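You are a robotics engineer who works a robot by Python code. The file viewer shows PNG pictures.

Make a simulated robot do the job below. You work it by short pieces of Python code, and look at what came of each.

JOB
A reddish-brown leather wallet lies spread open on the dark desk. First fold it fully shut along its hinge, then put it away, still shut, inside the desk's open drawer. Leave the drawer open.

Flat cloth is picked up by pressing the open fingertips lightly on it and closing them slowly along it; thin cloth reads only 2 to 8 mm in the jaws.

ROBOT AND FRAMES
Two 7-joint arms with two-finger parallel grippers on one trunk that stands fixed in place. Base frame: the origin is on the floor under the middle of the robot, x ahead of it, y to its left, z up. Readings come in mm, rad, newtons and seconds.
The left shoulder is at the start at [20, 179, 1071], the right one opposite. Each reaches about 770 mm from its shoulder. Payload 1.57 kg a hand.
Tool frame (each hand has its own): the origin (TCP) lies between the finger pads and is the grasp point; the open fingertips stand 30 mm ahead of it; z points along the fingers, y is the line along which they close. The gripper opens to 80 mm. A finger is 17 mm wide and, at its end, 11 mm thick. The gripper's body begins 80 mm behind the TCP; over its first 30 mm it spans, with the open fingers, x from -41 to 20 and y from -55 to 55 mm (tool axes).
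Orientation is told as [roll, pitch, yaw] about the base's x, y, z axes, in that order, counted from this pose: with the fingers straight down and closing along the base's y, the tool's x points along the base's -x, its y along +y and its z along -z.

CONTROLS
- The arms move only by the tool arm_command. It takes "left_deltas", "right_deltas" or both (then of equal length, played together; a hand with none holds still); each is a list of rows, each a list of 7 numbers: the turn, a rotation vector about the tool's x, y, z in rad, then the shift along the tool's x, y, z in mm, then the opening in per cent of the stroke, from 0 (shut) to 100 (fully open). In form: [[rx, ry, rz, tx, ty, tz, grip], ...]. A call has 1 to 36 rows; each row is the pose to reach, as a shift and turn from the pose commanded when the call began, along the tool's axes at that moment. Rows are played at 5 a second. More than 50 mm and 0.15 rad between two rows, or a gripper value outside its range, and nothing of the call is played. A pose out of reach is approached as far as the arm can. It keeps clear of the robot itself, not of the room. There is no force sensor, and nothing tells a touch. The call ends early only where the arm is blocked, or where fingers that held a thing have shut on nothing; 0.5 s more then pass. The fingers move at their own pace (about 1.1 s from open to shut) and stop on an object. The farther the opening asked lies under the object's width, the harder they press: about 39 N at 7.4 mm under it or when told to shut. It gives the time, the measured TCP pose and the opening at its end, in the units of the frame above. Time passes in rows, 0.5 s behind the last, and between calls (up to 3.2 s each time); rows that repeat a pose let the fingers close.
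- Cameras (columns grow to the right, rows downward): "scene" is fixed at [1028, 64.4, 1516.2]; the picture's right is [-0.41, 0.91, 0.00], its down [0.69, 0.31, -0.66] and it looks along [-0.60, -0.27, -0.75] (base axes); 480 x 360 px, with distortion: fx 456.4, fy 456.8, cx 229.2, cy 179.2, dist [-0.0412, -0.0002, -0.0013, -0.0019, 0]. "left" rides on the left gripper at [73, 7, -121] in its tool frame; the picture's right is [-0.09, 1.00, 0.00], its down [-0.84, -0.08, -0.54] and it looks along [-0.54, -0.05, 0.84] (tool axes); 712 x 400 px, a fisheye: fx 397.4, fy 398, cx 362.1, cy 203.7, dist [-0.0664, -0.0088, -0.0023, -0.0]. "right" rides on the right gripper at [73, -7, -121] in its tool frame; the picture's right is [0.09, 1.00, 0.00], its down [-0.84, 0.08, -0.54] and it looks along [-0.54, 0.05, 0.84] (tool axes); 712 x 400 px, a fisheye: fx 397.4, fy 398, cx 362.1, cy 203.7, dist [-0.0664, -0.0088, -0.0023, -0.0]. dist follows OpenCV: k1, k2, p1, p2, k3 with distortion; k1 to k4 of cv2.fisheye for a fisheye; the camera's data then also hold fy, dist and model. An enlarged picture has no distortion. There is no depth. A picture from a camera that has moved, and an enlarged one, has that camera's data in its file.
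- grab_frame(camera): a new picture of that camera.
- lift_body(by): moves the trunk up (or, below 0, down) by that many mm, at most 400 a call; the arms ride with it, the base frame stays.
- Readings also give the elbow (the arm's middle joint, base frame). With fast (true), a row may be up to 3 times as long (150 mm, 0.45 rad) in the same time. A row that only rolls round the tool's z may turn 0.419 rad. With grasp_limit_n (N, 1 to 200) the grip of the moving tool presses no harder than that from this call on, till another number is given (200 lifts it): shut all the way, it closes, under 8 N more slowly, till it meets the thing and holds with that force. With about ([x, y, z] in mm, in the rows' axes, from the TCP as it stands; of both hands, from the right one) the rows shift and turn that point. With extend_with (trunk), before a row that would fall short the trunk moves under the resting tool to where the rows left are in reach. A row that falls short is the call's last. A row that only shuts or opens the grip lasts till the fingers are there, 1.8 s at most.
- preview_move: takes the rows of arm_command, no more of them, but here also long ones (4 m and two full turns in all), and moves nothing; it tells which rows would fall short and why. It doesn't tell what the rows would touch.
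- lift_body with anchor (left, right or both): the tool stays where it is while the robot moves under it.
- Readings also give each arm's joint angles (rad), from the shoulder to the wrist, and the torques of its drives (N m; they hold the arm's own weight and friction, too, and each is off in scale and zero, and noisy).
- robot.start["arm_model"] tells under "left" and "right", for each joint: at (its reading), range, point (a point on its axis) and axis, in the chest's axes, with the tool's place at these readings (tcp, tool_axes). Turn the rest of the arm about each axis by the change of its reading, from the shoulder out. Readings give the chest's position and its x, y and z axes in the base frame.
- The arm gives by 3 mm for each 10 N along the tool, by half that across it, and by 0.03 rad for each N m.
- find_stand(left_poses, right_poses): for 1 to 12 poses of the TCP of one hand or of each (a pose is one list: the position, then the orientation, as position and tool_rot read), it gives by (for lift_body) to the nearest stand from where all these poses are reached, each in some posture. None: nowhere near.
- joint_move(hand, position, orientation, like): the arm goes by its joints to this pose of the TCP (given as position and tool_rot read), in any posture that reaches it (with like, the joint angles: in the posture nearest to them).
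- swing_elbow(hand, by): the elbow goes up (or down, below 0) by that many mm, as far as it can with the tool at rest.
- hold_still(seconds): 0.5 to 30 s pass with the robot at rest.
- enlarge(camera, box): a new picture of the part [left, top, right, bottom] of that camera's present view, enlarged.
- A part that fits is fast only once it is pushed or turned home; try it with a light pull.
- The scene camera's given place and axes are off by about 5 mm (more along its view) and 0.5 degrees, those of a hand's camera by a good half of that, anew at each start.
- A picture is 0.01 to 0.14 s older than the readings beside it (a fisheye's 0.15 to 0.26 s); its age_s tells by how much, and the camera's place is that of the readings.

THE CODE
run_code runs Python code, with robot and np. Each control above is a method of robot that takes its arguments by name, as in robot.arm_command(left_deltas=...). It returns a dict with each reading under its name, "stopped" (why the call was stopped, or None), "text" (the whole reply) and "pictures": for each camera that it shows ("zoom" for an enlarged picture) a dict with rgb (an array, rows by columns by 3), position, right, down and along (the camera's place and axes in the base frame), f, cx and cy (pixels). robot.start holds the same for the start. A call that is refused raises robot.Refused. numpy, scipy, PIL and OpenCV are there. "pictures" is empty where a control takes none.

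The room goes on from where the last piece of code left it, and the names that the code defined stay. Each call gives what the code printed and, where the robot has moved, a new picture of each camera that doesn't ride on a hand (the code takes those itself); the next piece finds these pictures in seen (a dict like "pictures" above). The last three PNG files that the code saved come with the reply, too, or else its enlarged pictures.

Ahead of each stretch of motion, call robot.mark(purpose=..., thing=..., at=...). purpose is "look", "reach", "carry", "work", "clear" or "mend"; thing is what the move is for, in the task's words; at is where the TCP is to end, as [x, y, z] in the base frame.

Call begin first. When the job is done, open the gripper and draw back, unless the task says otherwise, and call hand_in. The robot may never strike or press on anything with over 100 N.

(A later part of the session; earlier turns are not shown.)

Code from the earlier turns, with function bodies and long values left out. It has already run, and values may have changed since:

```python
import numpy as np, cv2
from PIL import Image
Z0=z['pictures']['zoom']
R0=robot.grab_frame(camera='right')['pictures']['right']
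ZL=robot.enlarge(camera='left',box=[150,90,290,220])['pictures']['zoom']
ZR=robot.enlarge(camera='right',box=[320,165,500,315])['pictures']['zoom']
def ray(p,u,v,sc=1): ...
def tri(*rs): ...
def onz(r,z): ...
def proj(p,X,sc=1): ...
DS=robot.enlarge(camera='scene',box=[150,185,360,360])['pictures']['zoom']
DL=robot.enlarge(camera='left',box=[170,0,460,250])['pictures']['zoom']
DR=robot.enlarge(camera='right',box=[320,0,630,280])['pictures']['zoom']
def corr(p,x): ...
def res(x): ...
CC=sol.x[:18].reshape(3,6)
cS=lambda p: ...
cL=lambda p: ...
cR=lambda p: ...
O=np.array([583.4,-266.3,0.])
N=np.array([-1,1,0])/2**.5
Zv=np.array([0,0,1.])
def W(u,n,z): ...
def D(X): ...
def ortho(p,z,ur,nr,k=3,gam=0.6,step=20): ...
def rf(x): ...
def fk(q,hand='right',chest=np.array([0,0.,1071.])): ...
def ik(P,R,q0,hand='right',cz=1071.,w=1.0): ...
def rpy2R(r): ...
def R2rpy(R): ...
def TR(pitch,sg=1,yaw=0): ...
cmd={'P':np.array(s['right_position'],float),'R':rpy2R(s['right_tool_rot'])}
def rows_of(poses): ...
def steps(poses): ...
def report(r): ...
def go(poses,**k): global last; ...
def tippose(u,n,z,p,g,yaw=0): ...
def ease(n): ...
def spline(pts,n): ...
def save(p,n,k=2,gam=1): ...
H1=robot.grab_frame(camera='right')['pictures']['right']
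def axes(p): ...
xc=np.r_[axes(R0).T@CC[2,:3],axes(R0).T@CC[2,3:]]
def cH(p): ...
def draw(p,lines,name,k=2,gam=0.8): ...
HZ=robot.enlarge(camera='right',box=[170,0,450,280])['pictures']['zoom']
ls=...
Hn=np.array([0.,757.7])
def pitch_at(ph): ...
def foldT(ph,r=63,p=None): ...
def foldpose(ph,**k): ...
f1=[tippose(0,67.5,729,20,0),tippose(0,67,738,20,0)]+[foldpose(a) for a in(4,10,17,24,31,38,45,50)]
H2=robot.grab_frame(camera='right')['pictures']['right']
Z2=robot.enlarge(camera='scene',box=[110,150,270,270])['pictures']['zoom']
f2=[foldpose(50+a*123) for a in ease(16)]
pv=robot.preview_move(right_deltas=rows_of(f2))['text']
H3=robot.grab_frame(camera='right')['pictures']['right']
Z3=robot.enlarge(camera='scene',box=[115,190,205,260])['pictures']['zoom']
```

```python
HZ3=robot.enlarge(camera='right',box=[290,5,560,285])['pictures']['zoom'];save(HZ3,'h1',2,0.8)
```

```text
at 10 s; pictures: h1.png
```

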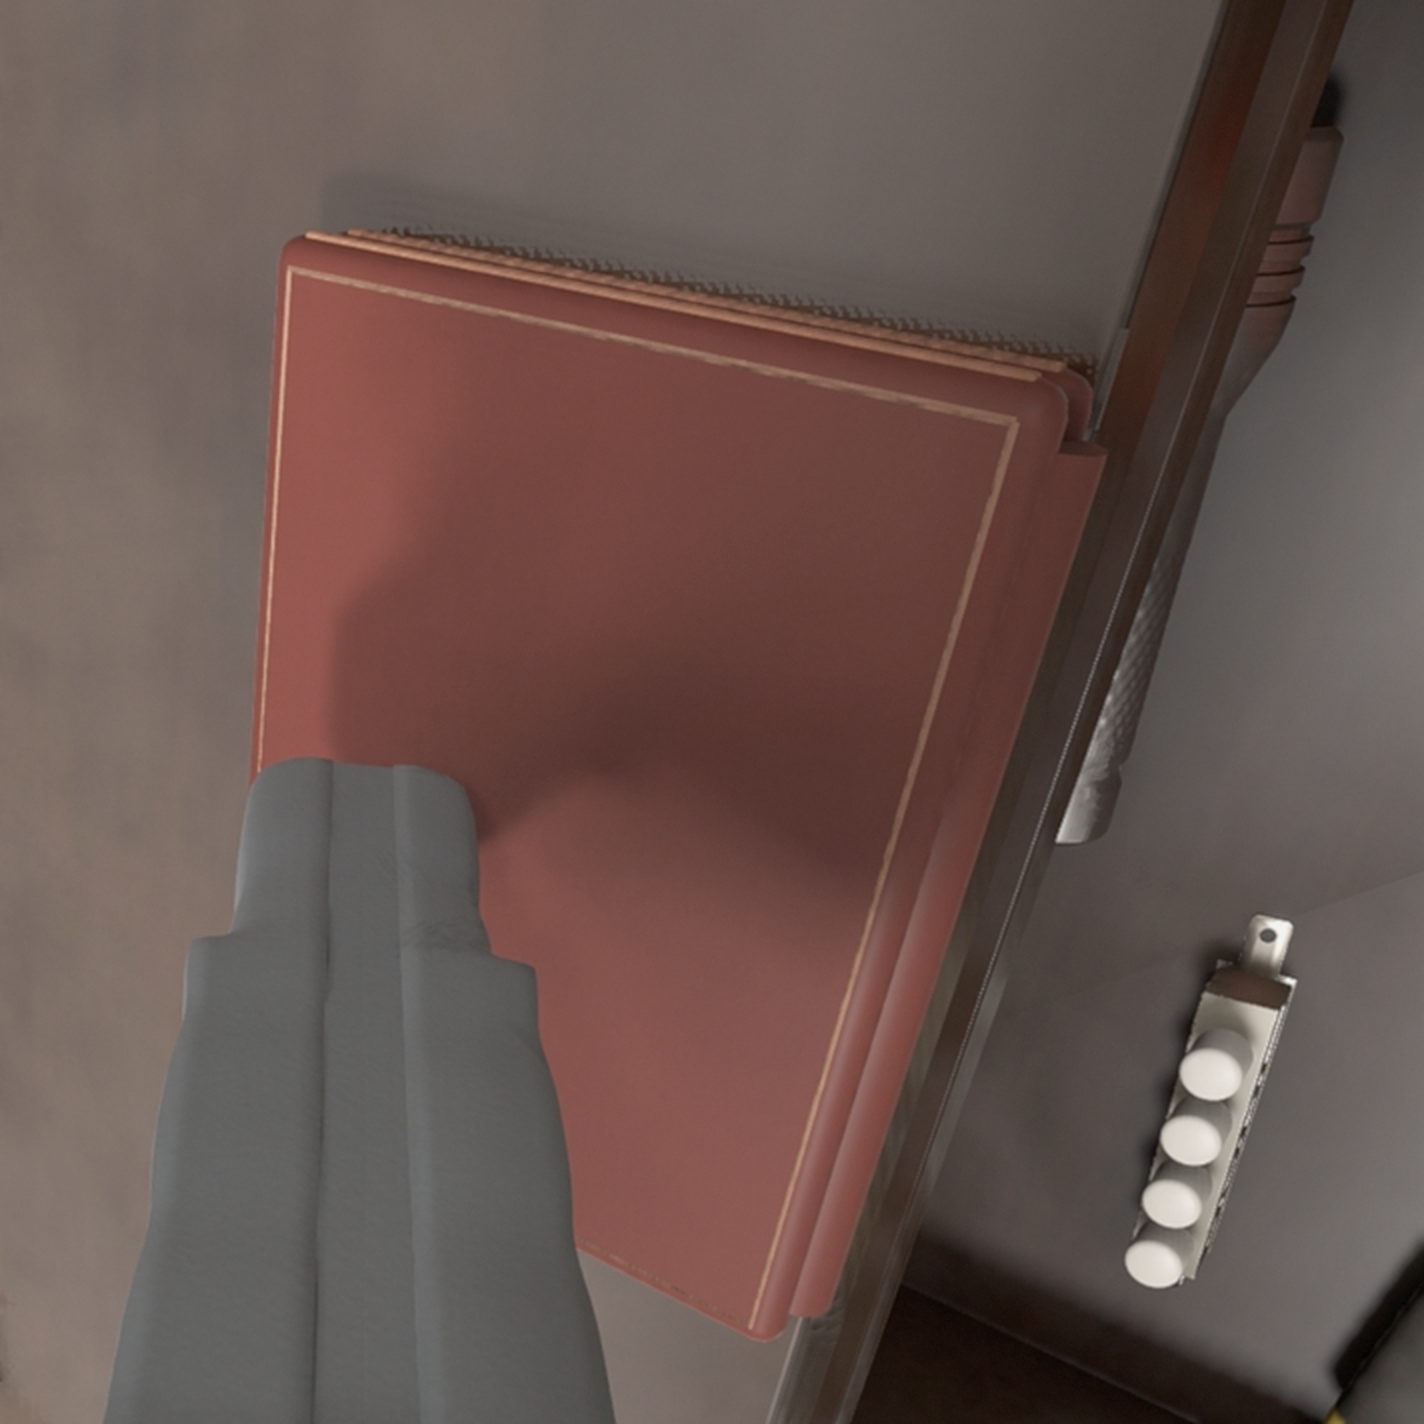

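```python
for nm,c in(('corr',cH),('raw',lambda p:p)):
    h=c(HZ3)
    a=tri(ray(h,290,269,2),ray(cS(Z3),169,260,2));d=tri(ray(h,753,1326,2),ray(cS(Z3),646,520,2))
    print(nm,D(a[0]),a[1],D(d[0]),d[1])
    for z in(764,765,766): print(z,[D(onz(ray(h,*q,2),z)) for q in[(290,269),(1014,424),(753,1326)]])
    print('edge',[D(onz(ray(h,*q,2),750.5)) for q in[(1216,4),(1125,330),(790,1420)]])
    sw=tri(ray(h,1268,935,2),ray(cL(DL),722,802,2),ray(cR(ZR),916,219,2));print('sw',D(sw[0]),sw[1])
    t=tri(ray(c(H3),1296,299,2),ray(cS(DS),366,430,2),ray(cL(DL),697,569,2),ray(cR(DR),476,753,2));print('sd',D(t[0]),t[1])
    t=tri(ray(c(H3),1286,169,2),ray(cS(DS),287,340,2),ray(cL(DL),541,529,2),ray(cR(DR),358,696,2));print('red',D(t[0]),t[1])
for z in(764,765,766): print(z,[D(onz(ray(cS(Z3),*q,2),z)) for q in[(169,260),(281,635),(646,520)]])
```

```text
corr [-45.8 -74.2 763.4] [1.1, 1.1] [ 47.4  -2.3 764.2] [1.0, 1.0]
764 [array([-45.3, -72.6, 764. ]), array([-45.1,  -1.6, 764. ]), array([ 47.9,  -1.5, 764. ])]
765 [array([-45.5, -71.8, 765. ]), array([-45.3,  -1.3, 765. ]), array([ 47. ,  -1.2, 765. ])]
766 [array([-45.7, -71.1, 766. ]), array([-45.5,  -1.1, 766. ]), array([ 46.1,  -1. , 766. ])]
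edge [array([-7.300e+01,  4.000e-01,  7.505e+02]), array([-51.1,   1.2, 750.5]), array([ 69.9,   2.3, 750.5])]
sw [114.8  15.3 453.6] [1.7, 0.2, 1.5]
sd [ 34.  108.8 454.5] [1.5, 1.0, 0.5, 0.8]
red [-35.5  79.9 469.5] [2.6, 0.7, 0.7, 1.4]
raw [-47.7 -74.7 761.9] [0.4, 0.4] [ 46.5  -2.2 762.8] [1.0, 1.0]
764 [array([-47.8, -72.7, 764. ]), array([-47.5,  -1.1, 764. ]), array([ 45.7,  -0.8, 764. ])]
765 [array([-48. , -71.9, 765. ]), array([-47.7,  -0.9, 765. ]), array([ 4.48e+01, -7.00e-01,  7.65e+02])]
766 [array([-48.2, -71.1, 766. ]), array([-4.79e+01, -6.00e-01,  7.66e+02]), array([ 4.40e+01, -4.00e-01,  7.66e+02])]
edge [array([-75.8,   0.8, 750.5]), array([-53.7,   1.7, 750.5]), array([ 67.7,   2.9, 750.5])]
sw [113.8  15.4 452.8] [1.6, 1.1, 0.9]
sd [ 33.  109.  453.5] [1.6, 1.0, 0.8, 0.5]
red [-36.6  80.  468.9] [0.4, 0.2, 0.5, 0.3]
764 [array([-46.5, -75. , 764. ]), array([ 47.2, -74.7, 764. ]), array([ 47. ,  -3.3, 764. ])]
765 [array([-45.6, -75. , 765. ]), array([ 47.9, -74.7, 765. ]), array([ 47.7,  -3.4, 765. ])]
766 [array([-44.8, -75.1, 766. ]), array([ 48.6, -74.7, 766. ]), array([ 48.4,  -3.5, 766. ])]
at 10 s; pictures: none, as the robot has not moved
```

```python
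t0=D(cmd['P']+30*cmd['R'][:,2]);p0=pitch_at(173)
hk=[tippose(*t,0) for t in spline([(*t0,p0),(-0.5,-78,775.5,55),(-0.7,-89,772,55),(-0.7,-96.5,760.5,55)],7)]
pv=robot.preview_move(right_deltas=rows_of(hk))['text'];print(pv,steps(hk))
assert 'every row' in pv
robot.mark(purpose='reach',thing="shut wallet's far edge",at=[float(v) for v in hk[-1][0]])
r=go(hk)
assert not r['stopped']
pl=[tippose(0,-96.5+a*32,760.5,55,0) for a in ease(8)]
robot.mark(purpose='work',thing='shut wallet: slide its spine over the desk edge',at=[float(v) for v in pl[-1][0]])
r=go(pl)
H4=robot.grab_frame(camera='right')['pictures']['right'];save(H4,'h1',2,0.8)
Z4=robot.enlarge(camera='scene',box=[125,190,215,260])['pictures']['zoom'];save(Z4,'z1')
```

```text
every row is in reach [(5.7, 0.009), (8.9, 0.012), (9.9, 0.009), (9.3, 0.001), (7.7, 0.0), (6.9, 0.0), (4.8, 0.0)]
stopped None t 11.8 TCP [ -1.  -79.1 784.9] tip [ -1.  -96.3 760.3] err [-0.3  0.2 -0.2] roterr [ 0.    -0.     0.002] gap 0.2
q [1.41, 0.415, -1.73, 0.651, 1.063, -1.054, -0.316] tau [13.73, 1.96, 2.44, -0.75, -0.5, 0.17, -0.01] elbow [294.9, -271.1, 1020.3] chest [-0.1, 0.2, 1071.7]
stopped None t 13.7 TCP [  0.8 -47.9 784.7] tip [  0.8 -65.2 760.2] err [ 0.8 -0.6 -0.4] roterr [0.002 0.001 0.002] gap 0.2
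q [1.457, 0.504, -1.813, 0.935, 1.028, -1.126, -0.115] tau [11.82, 1.35, 3.25, -0.97, -0.1, -0.06, -0.06] elbow [286.6, -299.1, 1034.2] chest [0.3, 0.1, 1071.7]
at 14 s; pictures: scene, h1.png, z1.png
```

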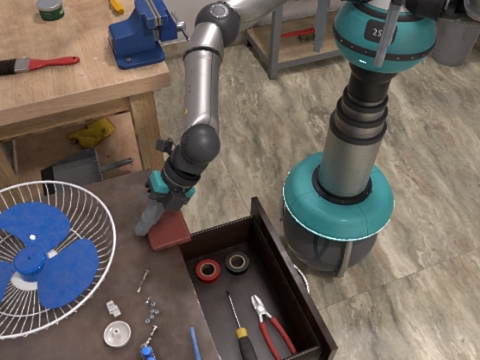

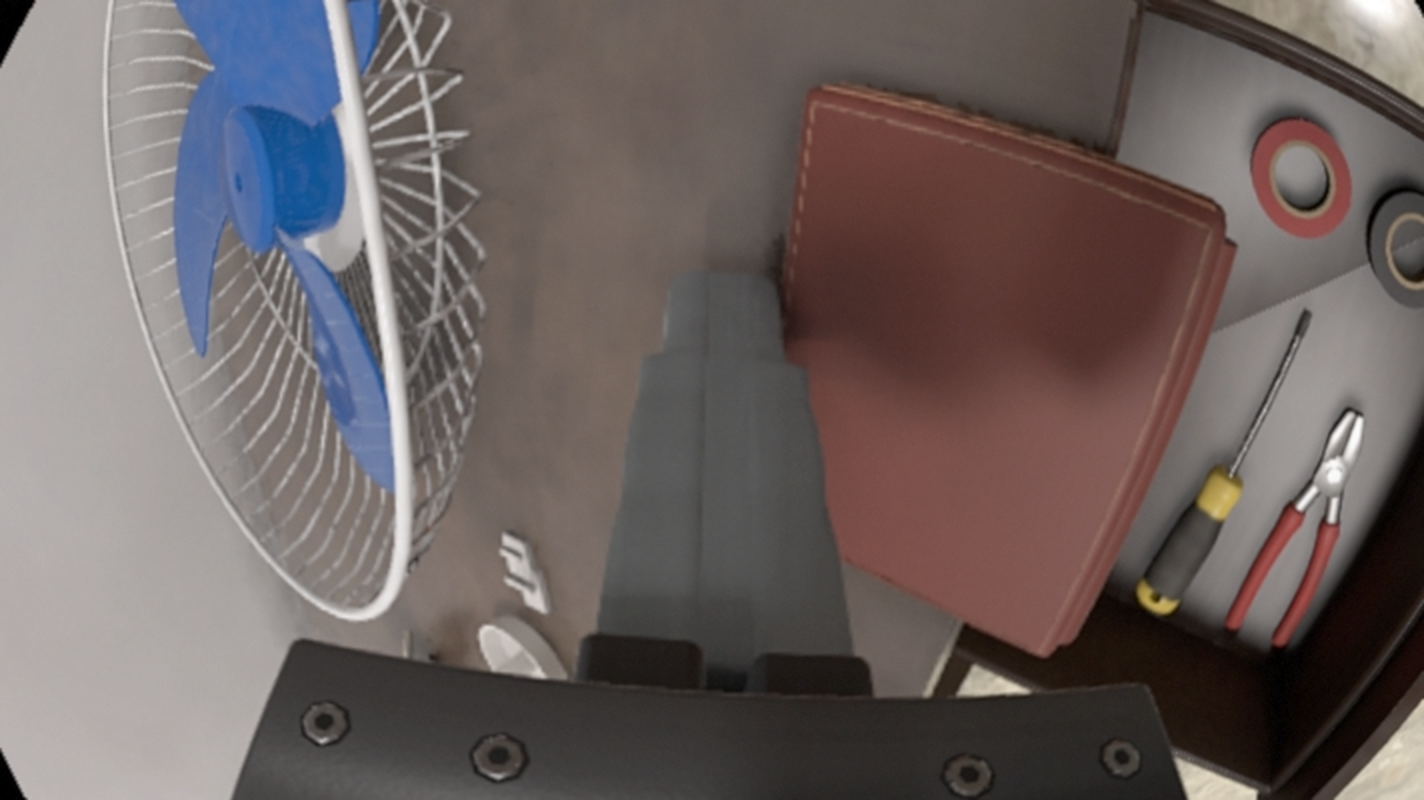

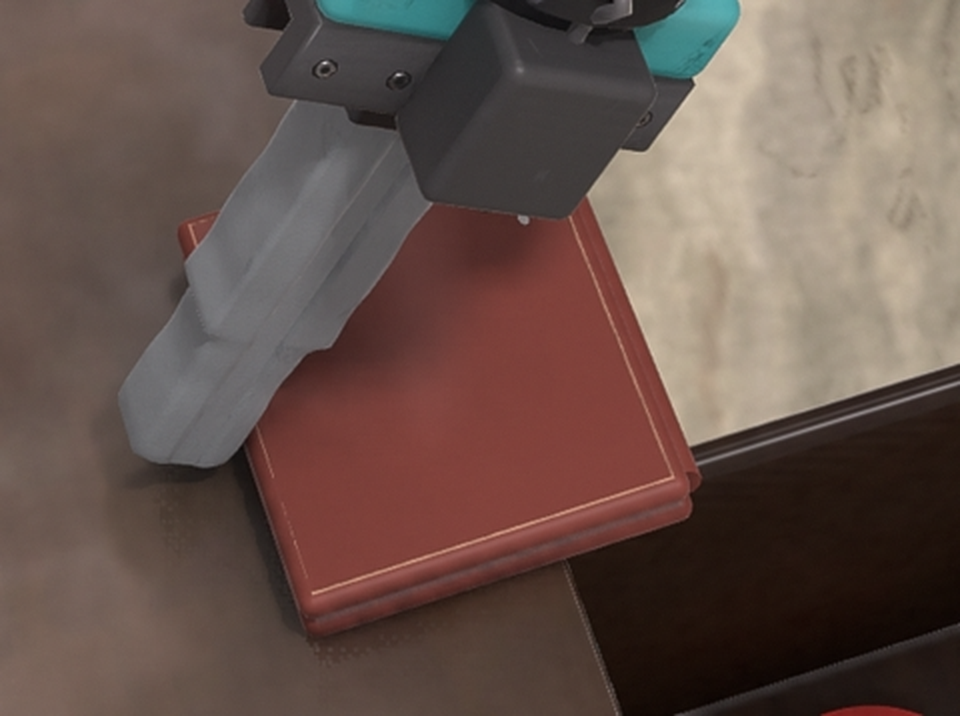

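```python
print([D(onz(ray(cS(Z4),*q,2),763.7)) for q in[(189,225),(314,594),(673,477)]])
print([D(onz(ray(H4,*q,2),763.3)) for q in[(814,103),(1206,225),(1040,649)]])
way=spline([(0,-64.5,760.5,55,0),(0,-62,779,53,0),(0,-18,797,36,5),(0,40,795,14,38),(0,56,772,3,52),(0,42,757.3,0,52),(0,5,757.3,0,52)],22)
pa=[tippose(*t) for t in way]
print(way.round(1),steps(pa))
pv=robot.preview_move(right_deltas=rows_of(pa))['text'];print(pv)
assert 'every row' in pv and max(b for a,b in steps(pa))<0.15
robot.mark(purpose='reach',thing='shut wallet, at its overhanging spine',at=[float(v) for v in pa[-1][0]])
r=go(pa)
H5=robot.grab_frame(camera='right')['pictures']['right'];save(H5,'h1',2,0.7)
Z5=robot.enlarge(camera='scene',box=[135,190,225,260])['pictures']['zoom'];save(Z5,'z1')
```

```text
[array([-46.5, -50.1, 763.7]), array([ 47.3, -48.6, 763.7]), array([ 46.2,  22.9, 763.7])]
[array([-48.4, -48.8, 763.3]), array([-49.2,  22.9, 763.3]), array([ 45. ,  24.2, 763.3])]
[[ 0.000e+00 -6.440e+01  7.645e+02  5.490e+01  0.000e+00]
 [ 0.000e+00 -6.390e+01  7.698e+02  5.450e+01  0.000e+00]
 [ 0.000e+00 -6.290e+01  7.756e+02  5.370e+01  0.000e+00]
 [ 0.000e+00 -6.110e+01  7.807e+02  5.250e+01  0.000e+00]
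 [ 0.000e+00 -5.510e+01  7.860e+02  4.990e+01  5.000e-01]
 [ 0.000e+00 -4.440e+01  7.913e+02  4.580e+01  1.500e+00]
 [ 0.000e+00 -3.080e+01  7.954e+02  4.080e+01  3.100e+00]
 [ 0.000e+00 -1.720e+01  7.970e+02  3.570e+01  5.100e+00]
 [ 0.000e+00 -3.200e+00  7.969e+02  3.060e+01  1.020e+01]
 [ 0.000e+00  1.240e+01  7.965e+02  2.520e+01  1.880e+01]
 [ 0.000e+00  2.720e+01  7.960e+02  1.980e+01  2.860e+01]
 [ 0.000e+00  3.900e+01  7.951e+02  1.460e+01  3.720e+01]
 [ 0.000e+00  4.790e+01  7.894e+02  9.400e+00  4.460e+01]
 [ 0.000e+00  5.470e+01  7.778e+02  4.800e+00  5.080e+01]
 [ 0.000e+00  5.510e+01  7.684e+02  2.100e+00  5.200e+01]
 [ 0.000e+00  4.810e+01  7.599e+02  4.000e-01  5.200e+01]
 [ 0.000e+00  4.010e+01  7.573e+02  0.000e+00  5.200e+01]
 [ 0.000e+00  3.230e+01  7.573e+02  0.000e+00  5.200e+01]
 [ 0.000e+00  2.430e+01  7.573e+02  0.000e+00  5.200e+01]
 [ 0.000e+00  1.670e+01  7.573e+02  0.000e+00  5.200e+01]
 [ 0.000e+00  1.010e+01  7.573e+02  0.000e+00  5.200e+01]
 [ 0.000e+00  5.000e+00  7.573e+02  0.000e+00  5.200e+01]] [(4.0, 0.002), (5.2, 0.007), (5.7, 0.014), (5.3, 0.021), (8.4, 0.045), (12.9, 0.071), (15.6, 0.088), (15.2, 0.089), (15.7, 0.088), (17.2, 0.095), (16.3, 0.095), (13.0, 0.091), (12.7, 0.09), (15.7, 0.081), (10.8, 0.046), (11.7, 0.029), (8.5, 0.008), (7.9, 0.0), (8.0, 0.0), (7.6, 0.0), (6.6, 0.0), (5.1, 0.0)]
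every row is in reach
stopped None t 18.4 TCP [-1.000e-01  3.420e+01  7.591e+02] tip [-1.00e-01  4.20e+00  7.59e+02] err [-0.1 -0.8  1.8] roterr [-0.002 -0.001 -0.003] gap 41.3
q [1.194, 0.267, -2.176, 1.098, 0.079, -1.7, 0.787] tau [11.42, 1.63, 2.83, -0.71, -0.66, -0.67, -0.03] elbow [282.3, -233.2, 951.4] chest [0.5, -0.0, 1071.3]
at 18 s; pictures: scene, h1.png, z1.png
```

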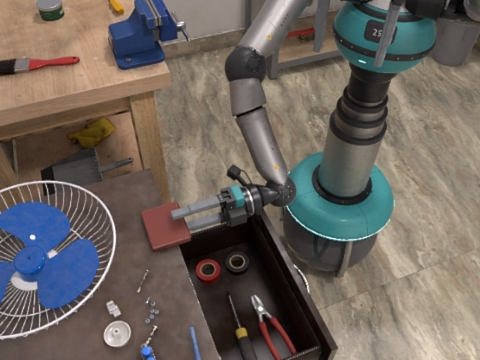

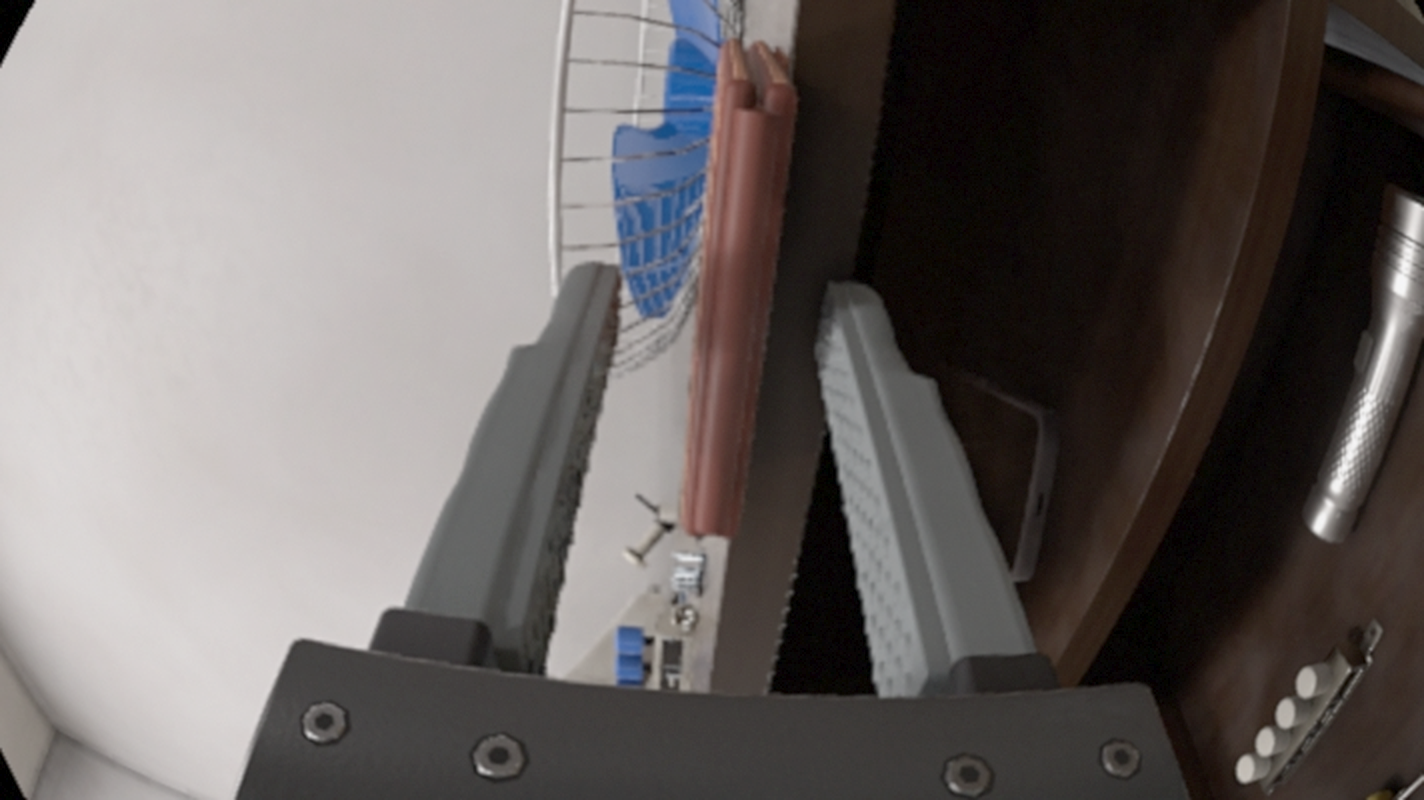

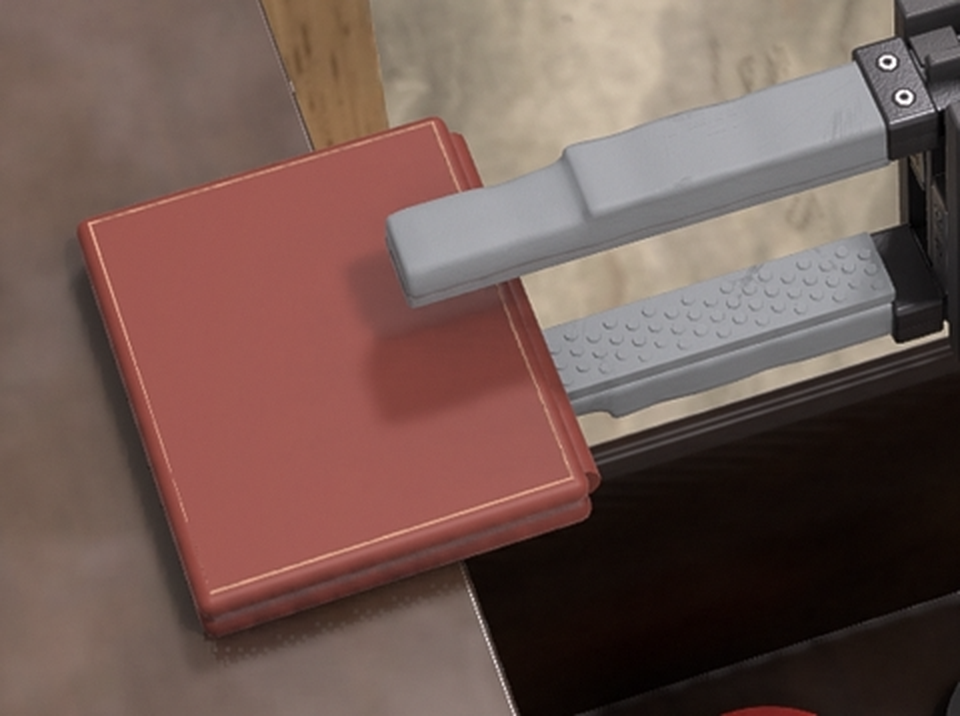

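```python
gp=[tippose(0,5,755.3,0,35),tippose(0,5,755.3,0,0)]
robot.mark(purpose='reach',thing='shut wallet: pinch it',at=[float(v) for v in gp[-1][0]])
r=go(gp,grasp_limit_n=22)
H6=robot.grab_frame(camera='right')['pictures']['right'];save(H6,'h1',2,0.7)
Z6=robot.enlarge(camera='scene',box=[135,190,225,260])['pictures']['zoom'];save(Z6,'z1')
```

```text
stopped None t 20.1 TCP [  0.   34.5 756.3] tip [  0.    4.5 756.3] err [ 0.  -0.5  1. ] roterr [-0.001 -0.001  0.004] gap 12.1
q [1.185, 0.264, -2.175, 1.086, 0.072, -1.696, 0.796] tau [11.2, 1.34, 2.71, -1.0, -0.58, -0.63, -0.04] elbow [278.0, -231.6, 947.7] chest [0.5, -0.0, 1071.3]
at 20 s; pictures: scene, h1.png, z1.png
```

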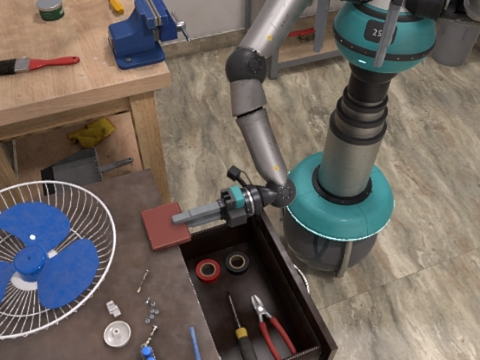

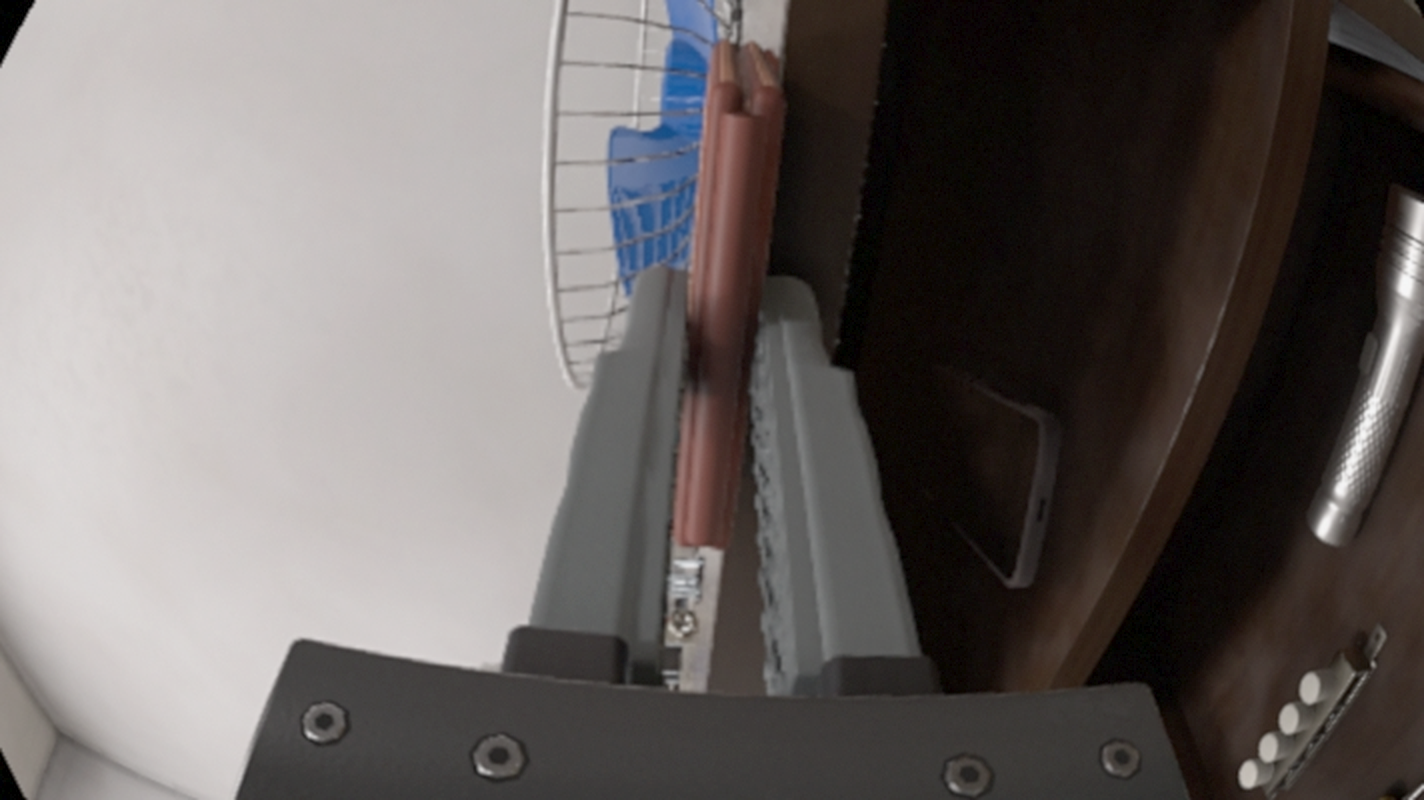

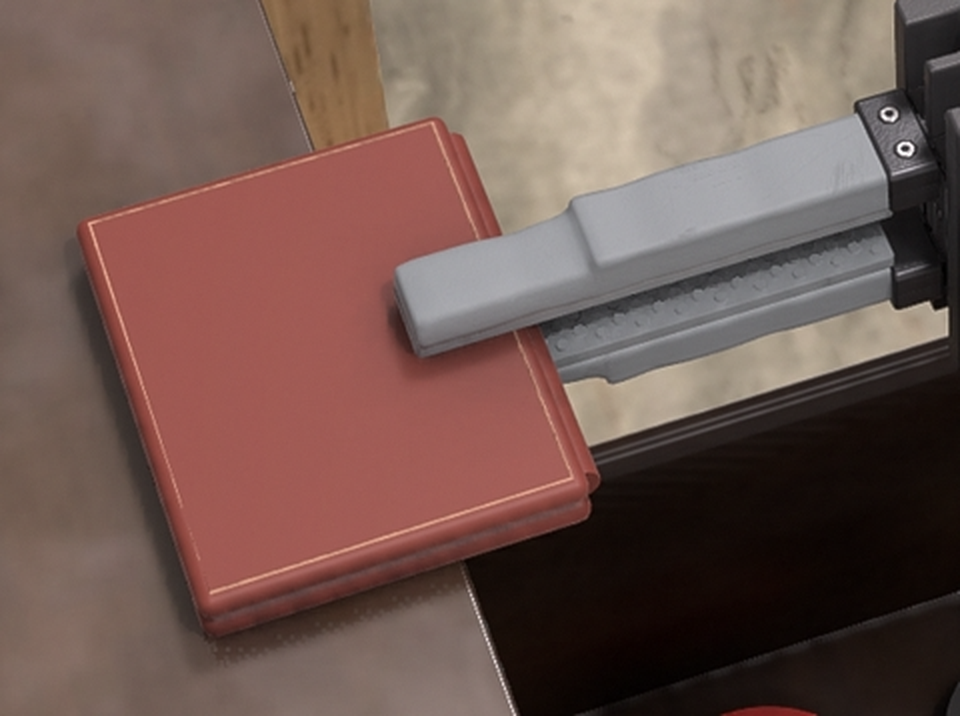

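```python
ob=[(-36.4+31.5*np.cos(a),80+31.5*np.sin(a)) for a in np.linspace(0,6.28,60)]
ob+=[(u,105.5-(u-32)*9/110) for u in range(32,142,2)]+[(141,n) for n in range(84,100,2)]
ob+=[(109,n) for n in range(10,23,2)]+[(124,n) for n in range(-3,30,2)]+[(u,-33+(u+40)*3/135) for u in range(-65,100,2)]
ob=np.array(ob)
def clr(c,yw):
    a=np.radians(yw);d=ob-c;x=np.abs(d@[np.cos(a),np.sin(a)])-50;y=np.abs(d@[-np.sin(a),np.cos(a)])-41
    return np.min(np.hypot(np.maximum(x,0),np.maximum(y,0))+np.minimum(np.maximum(x,y),0))
for yw in(0,5,10,15,20,25,30):
    b=max((clr(np.array([u,n]),yw),u,n) for u in range(20,70) for n in range(5,60));print(yw,b)
    for p in(40,45,50):
        R=TR(p,-1,yw);h=np.array([R[0,2],R[1,2],0]);h/=np.linalg.norm(h)
        edge=W(b[1],b[2],455)+41*h;P=edge-86.5*R[:,2];wr=P-210*R[:,2]
        print('   ',p,D(wr),np.linalg.norm(wr-[20,-179,950]).round())
```

```text
0 (np.float64(9.0), 50, 21)
    40 [ 50.  207.1 645.6] 553.0
    45 [ 50.  189.7 664.7] 551.0
    50 [ 50.  170.6 682.1] 552.0
5 (np.float64(7.816774017188749), 50, 21)
    40 [ 33.8 206.4 645.6] 542.0
    45 [ 35.3 189.  664.7] 542.0
    50 [ 37.  170.  682.1] 544.0
10 (np.float64(6.6118233740720855), 49, 24)
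    40 [ 16.7 207.3 645.6] 530.0
    45 [ 19.7 190.1 664.7] 530.0
    50 [ 23.  171.3 682.1] 533.0
15 (np.float64(5.227807552931872), 47, 26)
    40 [ -1.2 205.8 645.6] 520.0
    45 [  3.3 188.9 664.7] 520.0
    50 [  8.3 170.5 682.1] 524.0
20 (np.float64(4.346025121918374), 43, 28)
    40 [-20.7 202.9 645.6] 509.0
    45 [-14.7 186.5 664.7] 510.0
    50 [ -8.2 168.6 682.1] 514.0
25 (np.float64(4.532705643906756), 41, 31)
    40 [-37.7 199.7 645.6] 500.0
    45 [-30.3 183.9 664.7] 502.0
    50 [-22.2 166.6 682.1] 507.0
30 (np.float64(5.230068765157233), 40, 34)
    40 [-53.1 195.2 645.6] 493.0
    45 [-44.3 180.1 664.7] 495.0
    50 [-34.8 163.5 682.1] 501.0
at 20 s; pictures: none, as the robot has not moved
```

```python
def nz(r): o,d=r;return np.array([0,(o-O)@N,o[2]]),np.array([0,d@N,d[2]])/np.hypot(d@N,d[2])
print('shelf top edge',tri(nz(ray(H1,912,220,2)),nz(ray(H6,1207,350,2)),nz(ray(H2,1074,250,2)),nz(ray(cL(DL),800,1098,2))))
print('shelf low edge',tri(nz(ray(H1,950,220,2)),nz(ray(H6,1252,350,2)),nz(ray(cL(DL),800,1072,2))))
YW=2.5
way=spline([(0,5,755.3,0,0,0),(0,14,765,0,0,0),(8,72,768,5,0,0.5),(28,84,738,26,0,1.5),(48,60,688,45,0,YW)],16)
c1=[tippose(*t) for t in way]
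for t,(P,R,g) in zip(way,c1): print(t.round(1),'far low',D(P+86.5*R[:,2]+7*R[:,1]),'far top',D(P+86.5*R[:,2]-7*R[:,1]))
print(steps(c1));print(robot.preview_move(right_deltas=rows_of(c1))['text'])
fp=[tippose(50,16.5,494.5,45,0,YW),tippose(49,42,471,56,0,YW)]
print(robot.find_stand(right_poses=[[*map(float,P),*map(float,R2rpy(R))] for P,R,g in fp])['text'])
for P,R,g in fp: print(ik(P,R,np.array(last['right_joint angles']),cz=951.))
```

```text
shelf top edge (array([  0. , -17.5, 615.5]), [2.4, 0.3, 5.0, 3.0])
shelf low edge (array([  0. , -17.2, 599.2]), [1.6, 2.0, 0.4])
[  0.    7.  758.7   0.    0.    0. ] far low [  0.  -49.5 751.7] far top [  0.  -49.5 765.7]
[  0.   10.5 763.1   0.    0.    0. ] far low [  0.  -46.  756.1] far top [  0.  -46.  770.1]
[  0.   16.2 765.3   0.    0.    0. ] far low [  0.  -40.3 758.3] far top [  0.  -40.3 772.3]
[7.000e-01 2.680e+01 7.664e+02 4.000e-01 0.000e+00 0.000e+00] far low [ 7.00e-01 -2.96e+01  7.59e+02] far top [ 7.00e-01 -2.97e+01  7.73e+02]
[2.100e+00 4.190e+01 7.672e+02 1.200e+00 0.000e+00 1.000e-01] far low [  2.3 -14.5 759. ] far top [  2.3 -14.8 773. ]
[4.400e+00 5.810e+01 7.678e+02 2.600e+00 0.000e+00 3.000e-01] far low [  4.7   2.  758.2] far top [  4.7   1.3 772.2]
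[7.30e+00 7.05e+01 7.68e+02 4.50e+00 0.00e+00 5.00e-01] far low [  7.8  14.7 756.5] far top [  7.8  13.6 770.5]
[1.210e+01 7.690e+01 7.642e+02 8.900e+00 0.000e+00 7.000e-01] far low [ 12.8  22.1 748.5] far top [ 12.9  20.  762.3]
[ 20.   81.8 752.3  17.5   0.    1.1] far low [ 21.   30.  728.6] far top [ 21.1  25.8 742. ]
[ 27.4  84.  739.1  25.4   0.    1.5] far low [ 28.6  36.  708.6] far top [ 28.8  30.  721.2]
[ 32.8  82.9 728.3  30.7   0.    1.7] far low [ 34.2  38.  693.5] far top [ 34.4  30.8 705.5]
[ 37.5  79.6 717.9  35.3   0.    2. ] far low [ 38.9  37.6 679.6] far top [ 39.2  29.5 691. ]
[ 41.3  74.8 708.2  39.    0.    2.2] far low [ 42.8  35.3 667.2] far top [ 43.2  26.5 678.1]
[ 44.4  69.3 699.7  41.8   0.    2.3] far low [ 45.9  31.9 656.8] far top [ 46.3  22.5 667.3]
[ 46.6  64.  692.8  43.8   0.    2.4] far low [ 48.1  28.1 648.7] far top [ 48.5  18.5 658.8]
[ 48.   60.  688.   45.    0.    2.5] far low [ 49.5  25.  643.1] far top [ 50.   15.1 653. ]
[(3.9, 0.0), (5.6, 0.0), (6.2, 0.0), (10.7, 0.006), (15.2, 0.015), (16.4, 0.025), (12.7, 0.034), (7.9, 0.077), (11.5, 0.149), (11.8, 0.139), (10.2, 0.093), (10.7, 0.08), (10.8, 0.065), (10.3, 0.049), (8.8, 0.035), (6.4, 0.021)]
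every row is in reach
by: None
(array([ 1.09748622,  0.16497988, -1.8384722 ,  0.6508474 ,  0.5910869 ,
       -0.99758432,  0.27388986]), np.float64(0.019278086981556676))
(array([ 1.07302733,  0.16602181, -1.7141909 ,  0.60969751,  0.75021029,
       -0.96744165,  0.07026087]), np.float64(0.025877356169043256))
at 20 s; pictures: scene
```

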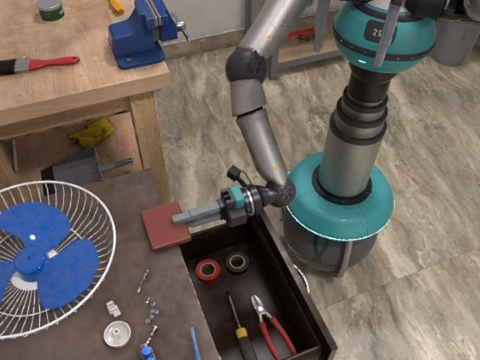

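```python
def fs(fp): return robot.find_stand(right_poses=[[*map(float,P),*map(float,R2rpy(R))] for P,R,g in fp])['text']
print('now',fs([(cmd['P'],cmd['R'],0)]),R2rpy(cmd['R']),last['right_tool_rot'],last['trunk travel left (down, up)'])
for yw in(2.5,6,10,20):
    fp=[tippose(50,16.5,494.5,45,0,yw),tippose(50-25*np.sin(np.radians(yw)),42,471,56,0,yw)]
    print(yw,fs(fp[:1]),fs(fp[1:]))
    for dz in(120,100):
        print('   ',dz,robot.preview_move(right_deltas=rows_of(c1+[(P+dz*Zv,R,g) for P,R,g in fp]))['text'])
```

```text
now by: -100.0 [-1.57079633  0.          0.78539816] [-1.57, -0.004, 0.786] [-124.0, 446.0]
2.5 by: None by: None
    120 every row is in reach
    100 every row is in reach
6 by: None by: None
    120 every row is in reach
    100 every row is in reach
10 by: None by: None
    120 every row is in reach
    100 every row is in reach
20 by: -100.0 by: None
    120 every row is in reach
    100 every row is in reach
at 20 s; pictures: scene
```

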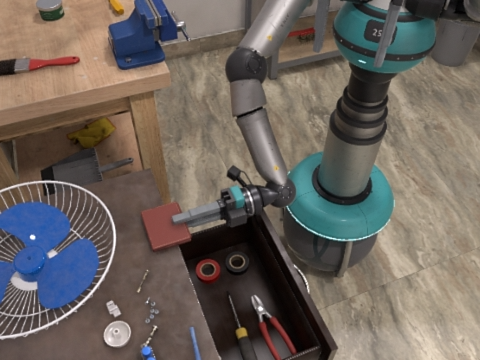

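```python
way=spline([(0,5,755.3,0,0,0),(0,14,766,0,0,0),(8,72,769,7,0,0.5),(28,84,738,26,0,1.5),(48,60,688,45,0,YW)],17)
c1=[tippose(*t) for t in way]
assert max(b for a,b in steps(c1))<0.145
Pend=tippose(49,16.5,494.5,45,0,YW)[0]
robot.mark(purpose='carry',thing='shut wallet, into the open drawer',at=[float(v) for v in Pend])
r=go(c1)
assert not r['stopped'] and r['right_finger_gap']>9
cz0=r['chest position'][2]
r=robot.lift_body(by=-120);last=r
cmd['P']=cmd['P']+Zv*(-120);report(r);print(r['text'])
H7=robot.grab_frame(camera='right')['pictures']['right'];save(H7,'h1',2,0.7)
Z7=robot.enlarge(camera='scene',box=[160,200,300,305])['pictures']['zoom'];save(Z7,'z1',2,0.7)
L7=robot.grab_frame(camera='left')['pictures']['left'];save(L7,'l1',2,0.7)
```

```text
stopped None t 24.0 TCP [ 45.6  82.7 710.8] tip [ 46.6  61.4 689.6] err [-1.5  1.5  1.6] roterr [ 0.003 -0.001  0.   ] gap 12.0
q [1.251, 0.36, -1.82, 1.236, 0.581, -1.353, 0.398] tau [12.35, 0.58, 4.28, -0.2, -0.68, -0.29, -0.1] elbow [286.5, -258.5, 975.7] chest [0.5, -0.1, 1071.6]
stopped None t 26.0 TCP [ 46.6  80.7 592.2] tip [ 47.6  59.4 571. ] err [-0.5 -0.5  3. ] roterr [ 0.003 -0.003  0.001] gap 12.0
q [1.265, 0.358, -1.847, 1.236, 0.597, -1.344, 0.41] tau [11.91, 0.57, 4.06, -0.33, -0.77, -0.25, -0.01] elbow [287.1, -255.4, 858.8] chest [0.6, 0.2, 951.8]
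clock: 26.0
left_position: [426.8, -13.2, 1036.4]
left_tool_rot: [0.001, -0.002, 0.0]
left_finger_gap: 80.2
left_joint angles: [2.187, 0.016, -1.538, 0.796, -1.127, 2.014, -2.248]
left_joint torques: [12.75, 2.5, 3.55, -1.06, 0.06, -0.2, 0.09]
left_elbow: [257.7, 158.1, 1120.6]
right_position: [559.3, -176.3, 592.2]
right_tool_rot: [-0.788, -0.003, 0.83]
right_finger_gap: 12.0
right_joint angles: [1.265, 0.358, -1.847, 1.236, 0.597, -1.344, 0.41]
right_joint torques: [11.91, 0.57, 4.06, -0.33, -0.77, -0.25, -0.01]
right_elbow: [287.1, -255.4, 858.8]
trunk travel left (down, up): [-4.0, 566.0]
chest position: [0.6, 0.2, 951.8]
chest axes: [[1.0, 0.0, -0.0001], [0.0, 1.0, 0.0001], [0.0001, -0.0001, 1.0]]
at 26 s; pictures: scene, h1.png, z1.png, l1.png
```

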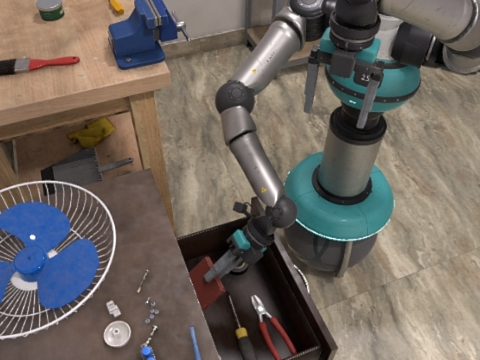

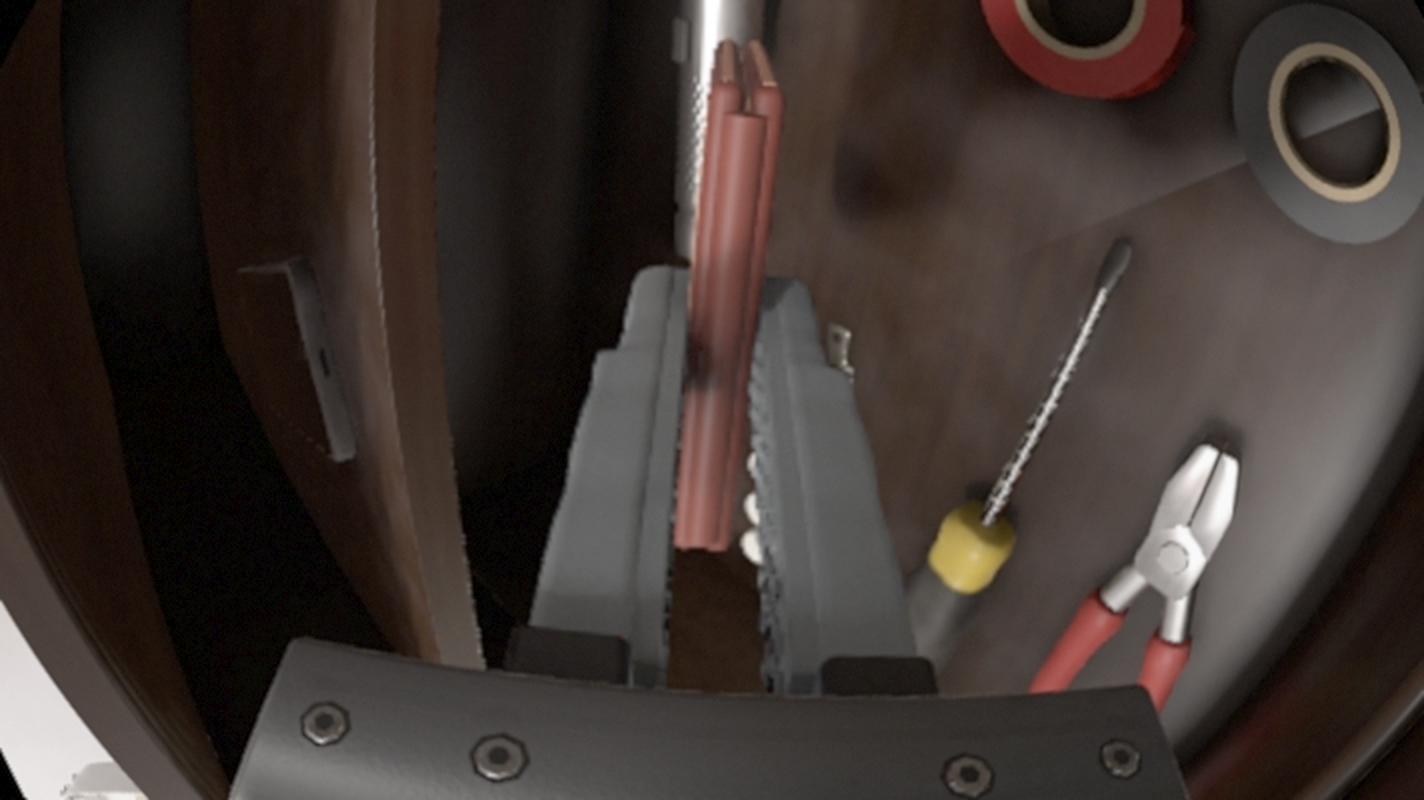

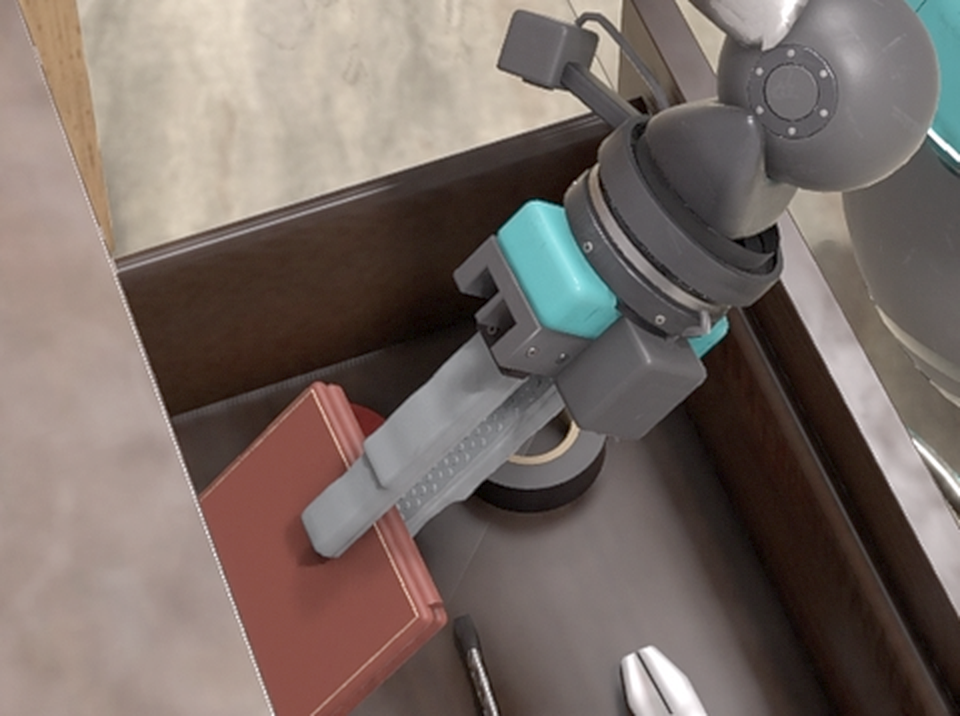

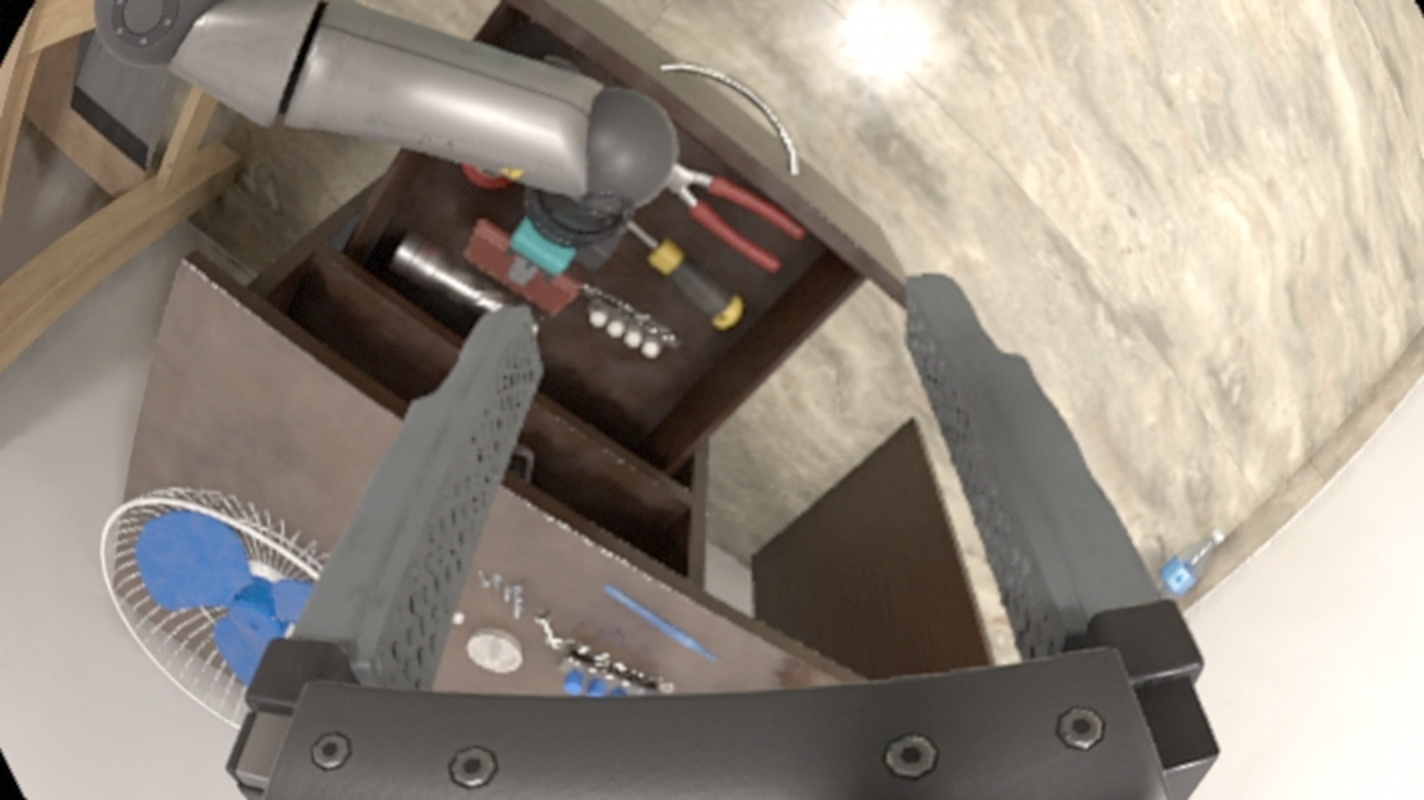

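```python
for nm,c in(('corr',cH),('raw',lambda p:p)):
    h=c(H7)
    t=tri(ray(h,838,335,2),ray(c(HZ3),1268,935,2),ray(cL(DL),722,802,2),ray(cR(ZR),916,219,2));print('sw',D(t[0]),t[1])
    t=tri(ray(h,1124,242,2),ray(c(H3),1296,299,2),ray(cS(DS),366,430,2),ray(cL(DL),697,569,2),ray(cR(DR),476,753,2));print('sd',D(t[0]),t[1])
    t=tri(ray(h,1337,124,2),ray(cS(DS),405,309,2),ray(cL(DL),640,399,2),ray(cR(DR),501,599,2));print('blk',D(t[0]),t[1])
    t=tri(ray(h,1174,556,2),ray(cS(DS),502,504,2),ray(cL(DL),886,586,2),ray(cR(DR),649,803,2));print('plier',D(t[0]),t[1])
circ=lambda u,n,r,z:[(u+r*np.cos(a),n+r*np.sin(a),z) for a in np.linspace(0,6.2832,40)]
draw(cS(Z0),[(circ(-31.3,159.9,31,468),(0,255,0)),(circ(-31.3,159.9,31,450),(255,255,0))],'a',3,0.5)
draw(cS(Z7),[(circ(-31.3,159.9,31,468),(0,255,0)),(circ(-31.3,159.9,31,450),(255,255,0))],'a',3,0.5)
draw(H1,[([(-65,-55,467),(100,-47,464)],(0,255,0)),([(0,-19,450),(100,-15,450),(98,65,450),(-2,61,450),(0,-19,450)],(255,255,0))],'b',2,0.5)
print('torch axis',tri(nz(ray(H1,1088,335,2)),nz(ray(cL(ZL),1290,640,2)),nz(ray(cR(ZR),685,315,2))))
```

```text
sw [115.   15.1 452.2] [0.9, 2.1, 0.4, 1.0]
sd [ 33.8 108.8 454.3] [0.6, 1.7, 0.9, 0.4, 0.7]
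blk [-30.9 160.2 467.8] [1.7, 0.8, 0.4, 0.6]
plier [112.  165.9 462.6] [0.4, 0.5, 0.7, 0.4]
sw [113.7  15.  451.1] [1.9, 1.7, 1.4, 1.1]
sd [ 32.5 109.  452.9] [1.8, 1.4, 0.8, 1.2, 1.2]
blk [-31.7 160.3 467.5] [1.7, 0.7, 0.6, 0.6]
plier [111.7 166.  461.2] [1.3, 0.5, 0.7, 1.1]
torch axis (array([  0. , -42.9, 467.7]), [0.2, 0.4, 0.2])
at 26 s; pictures: a.png, b.png
```

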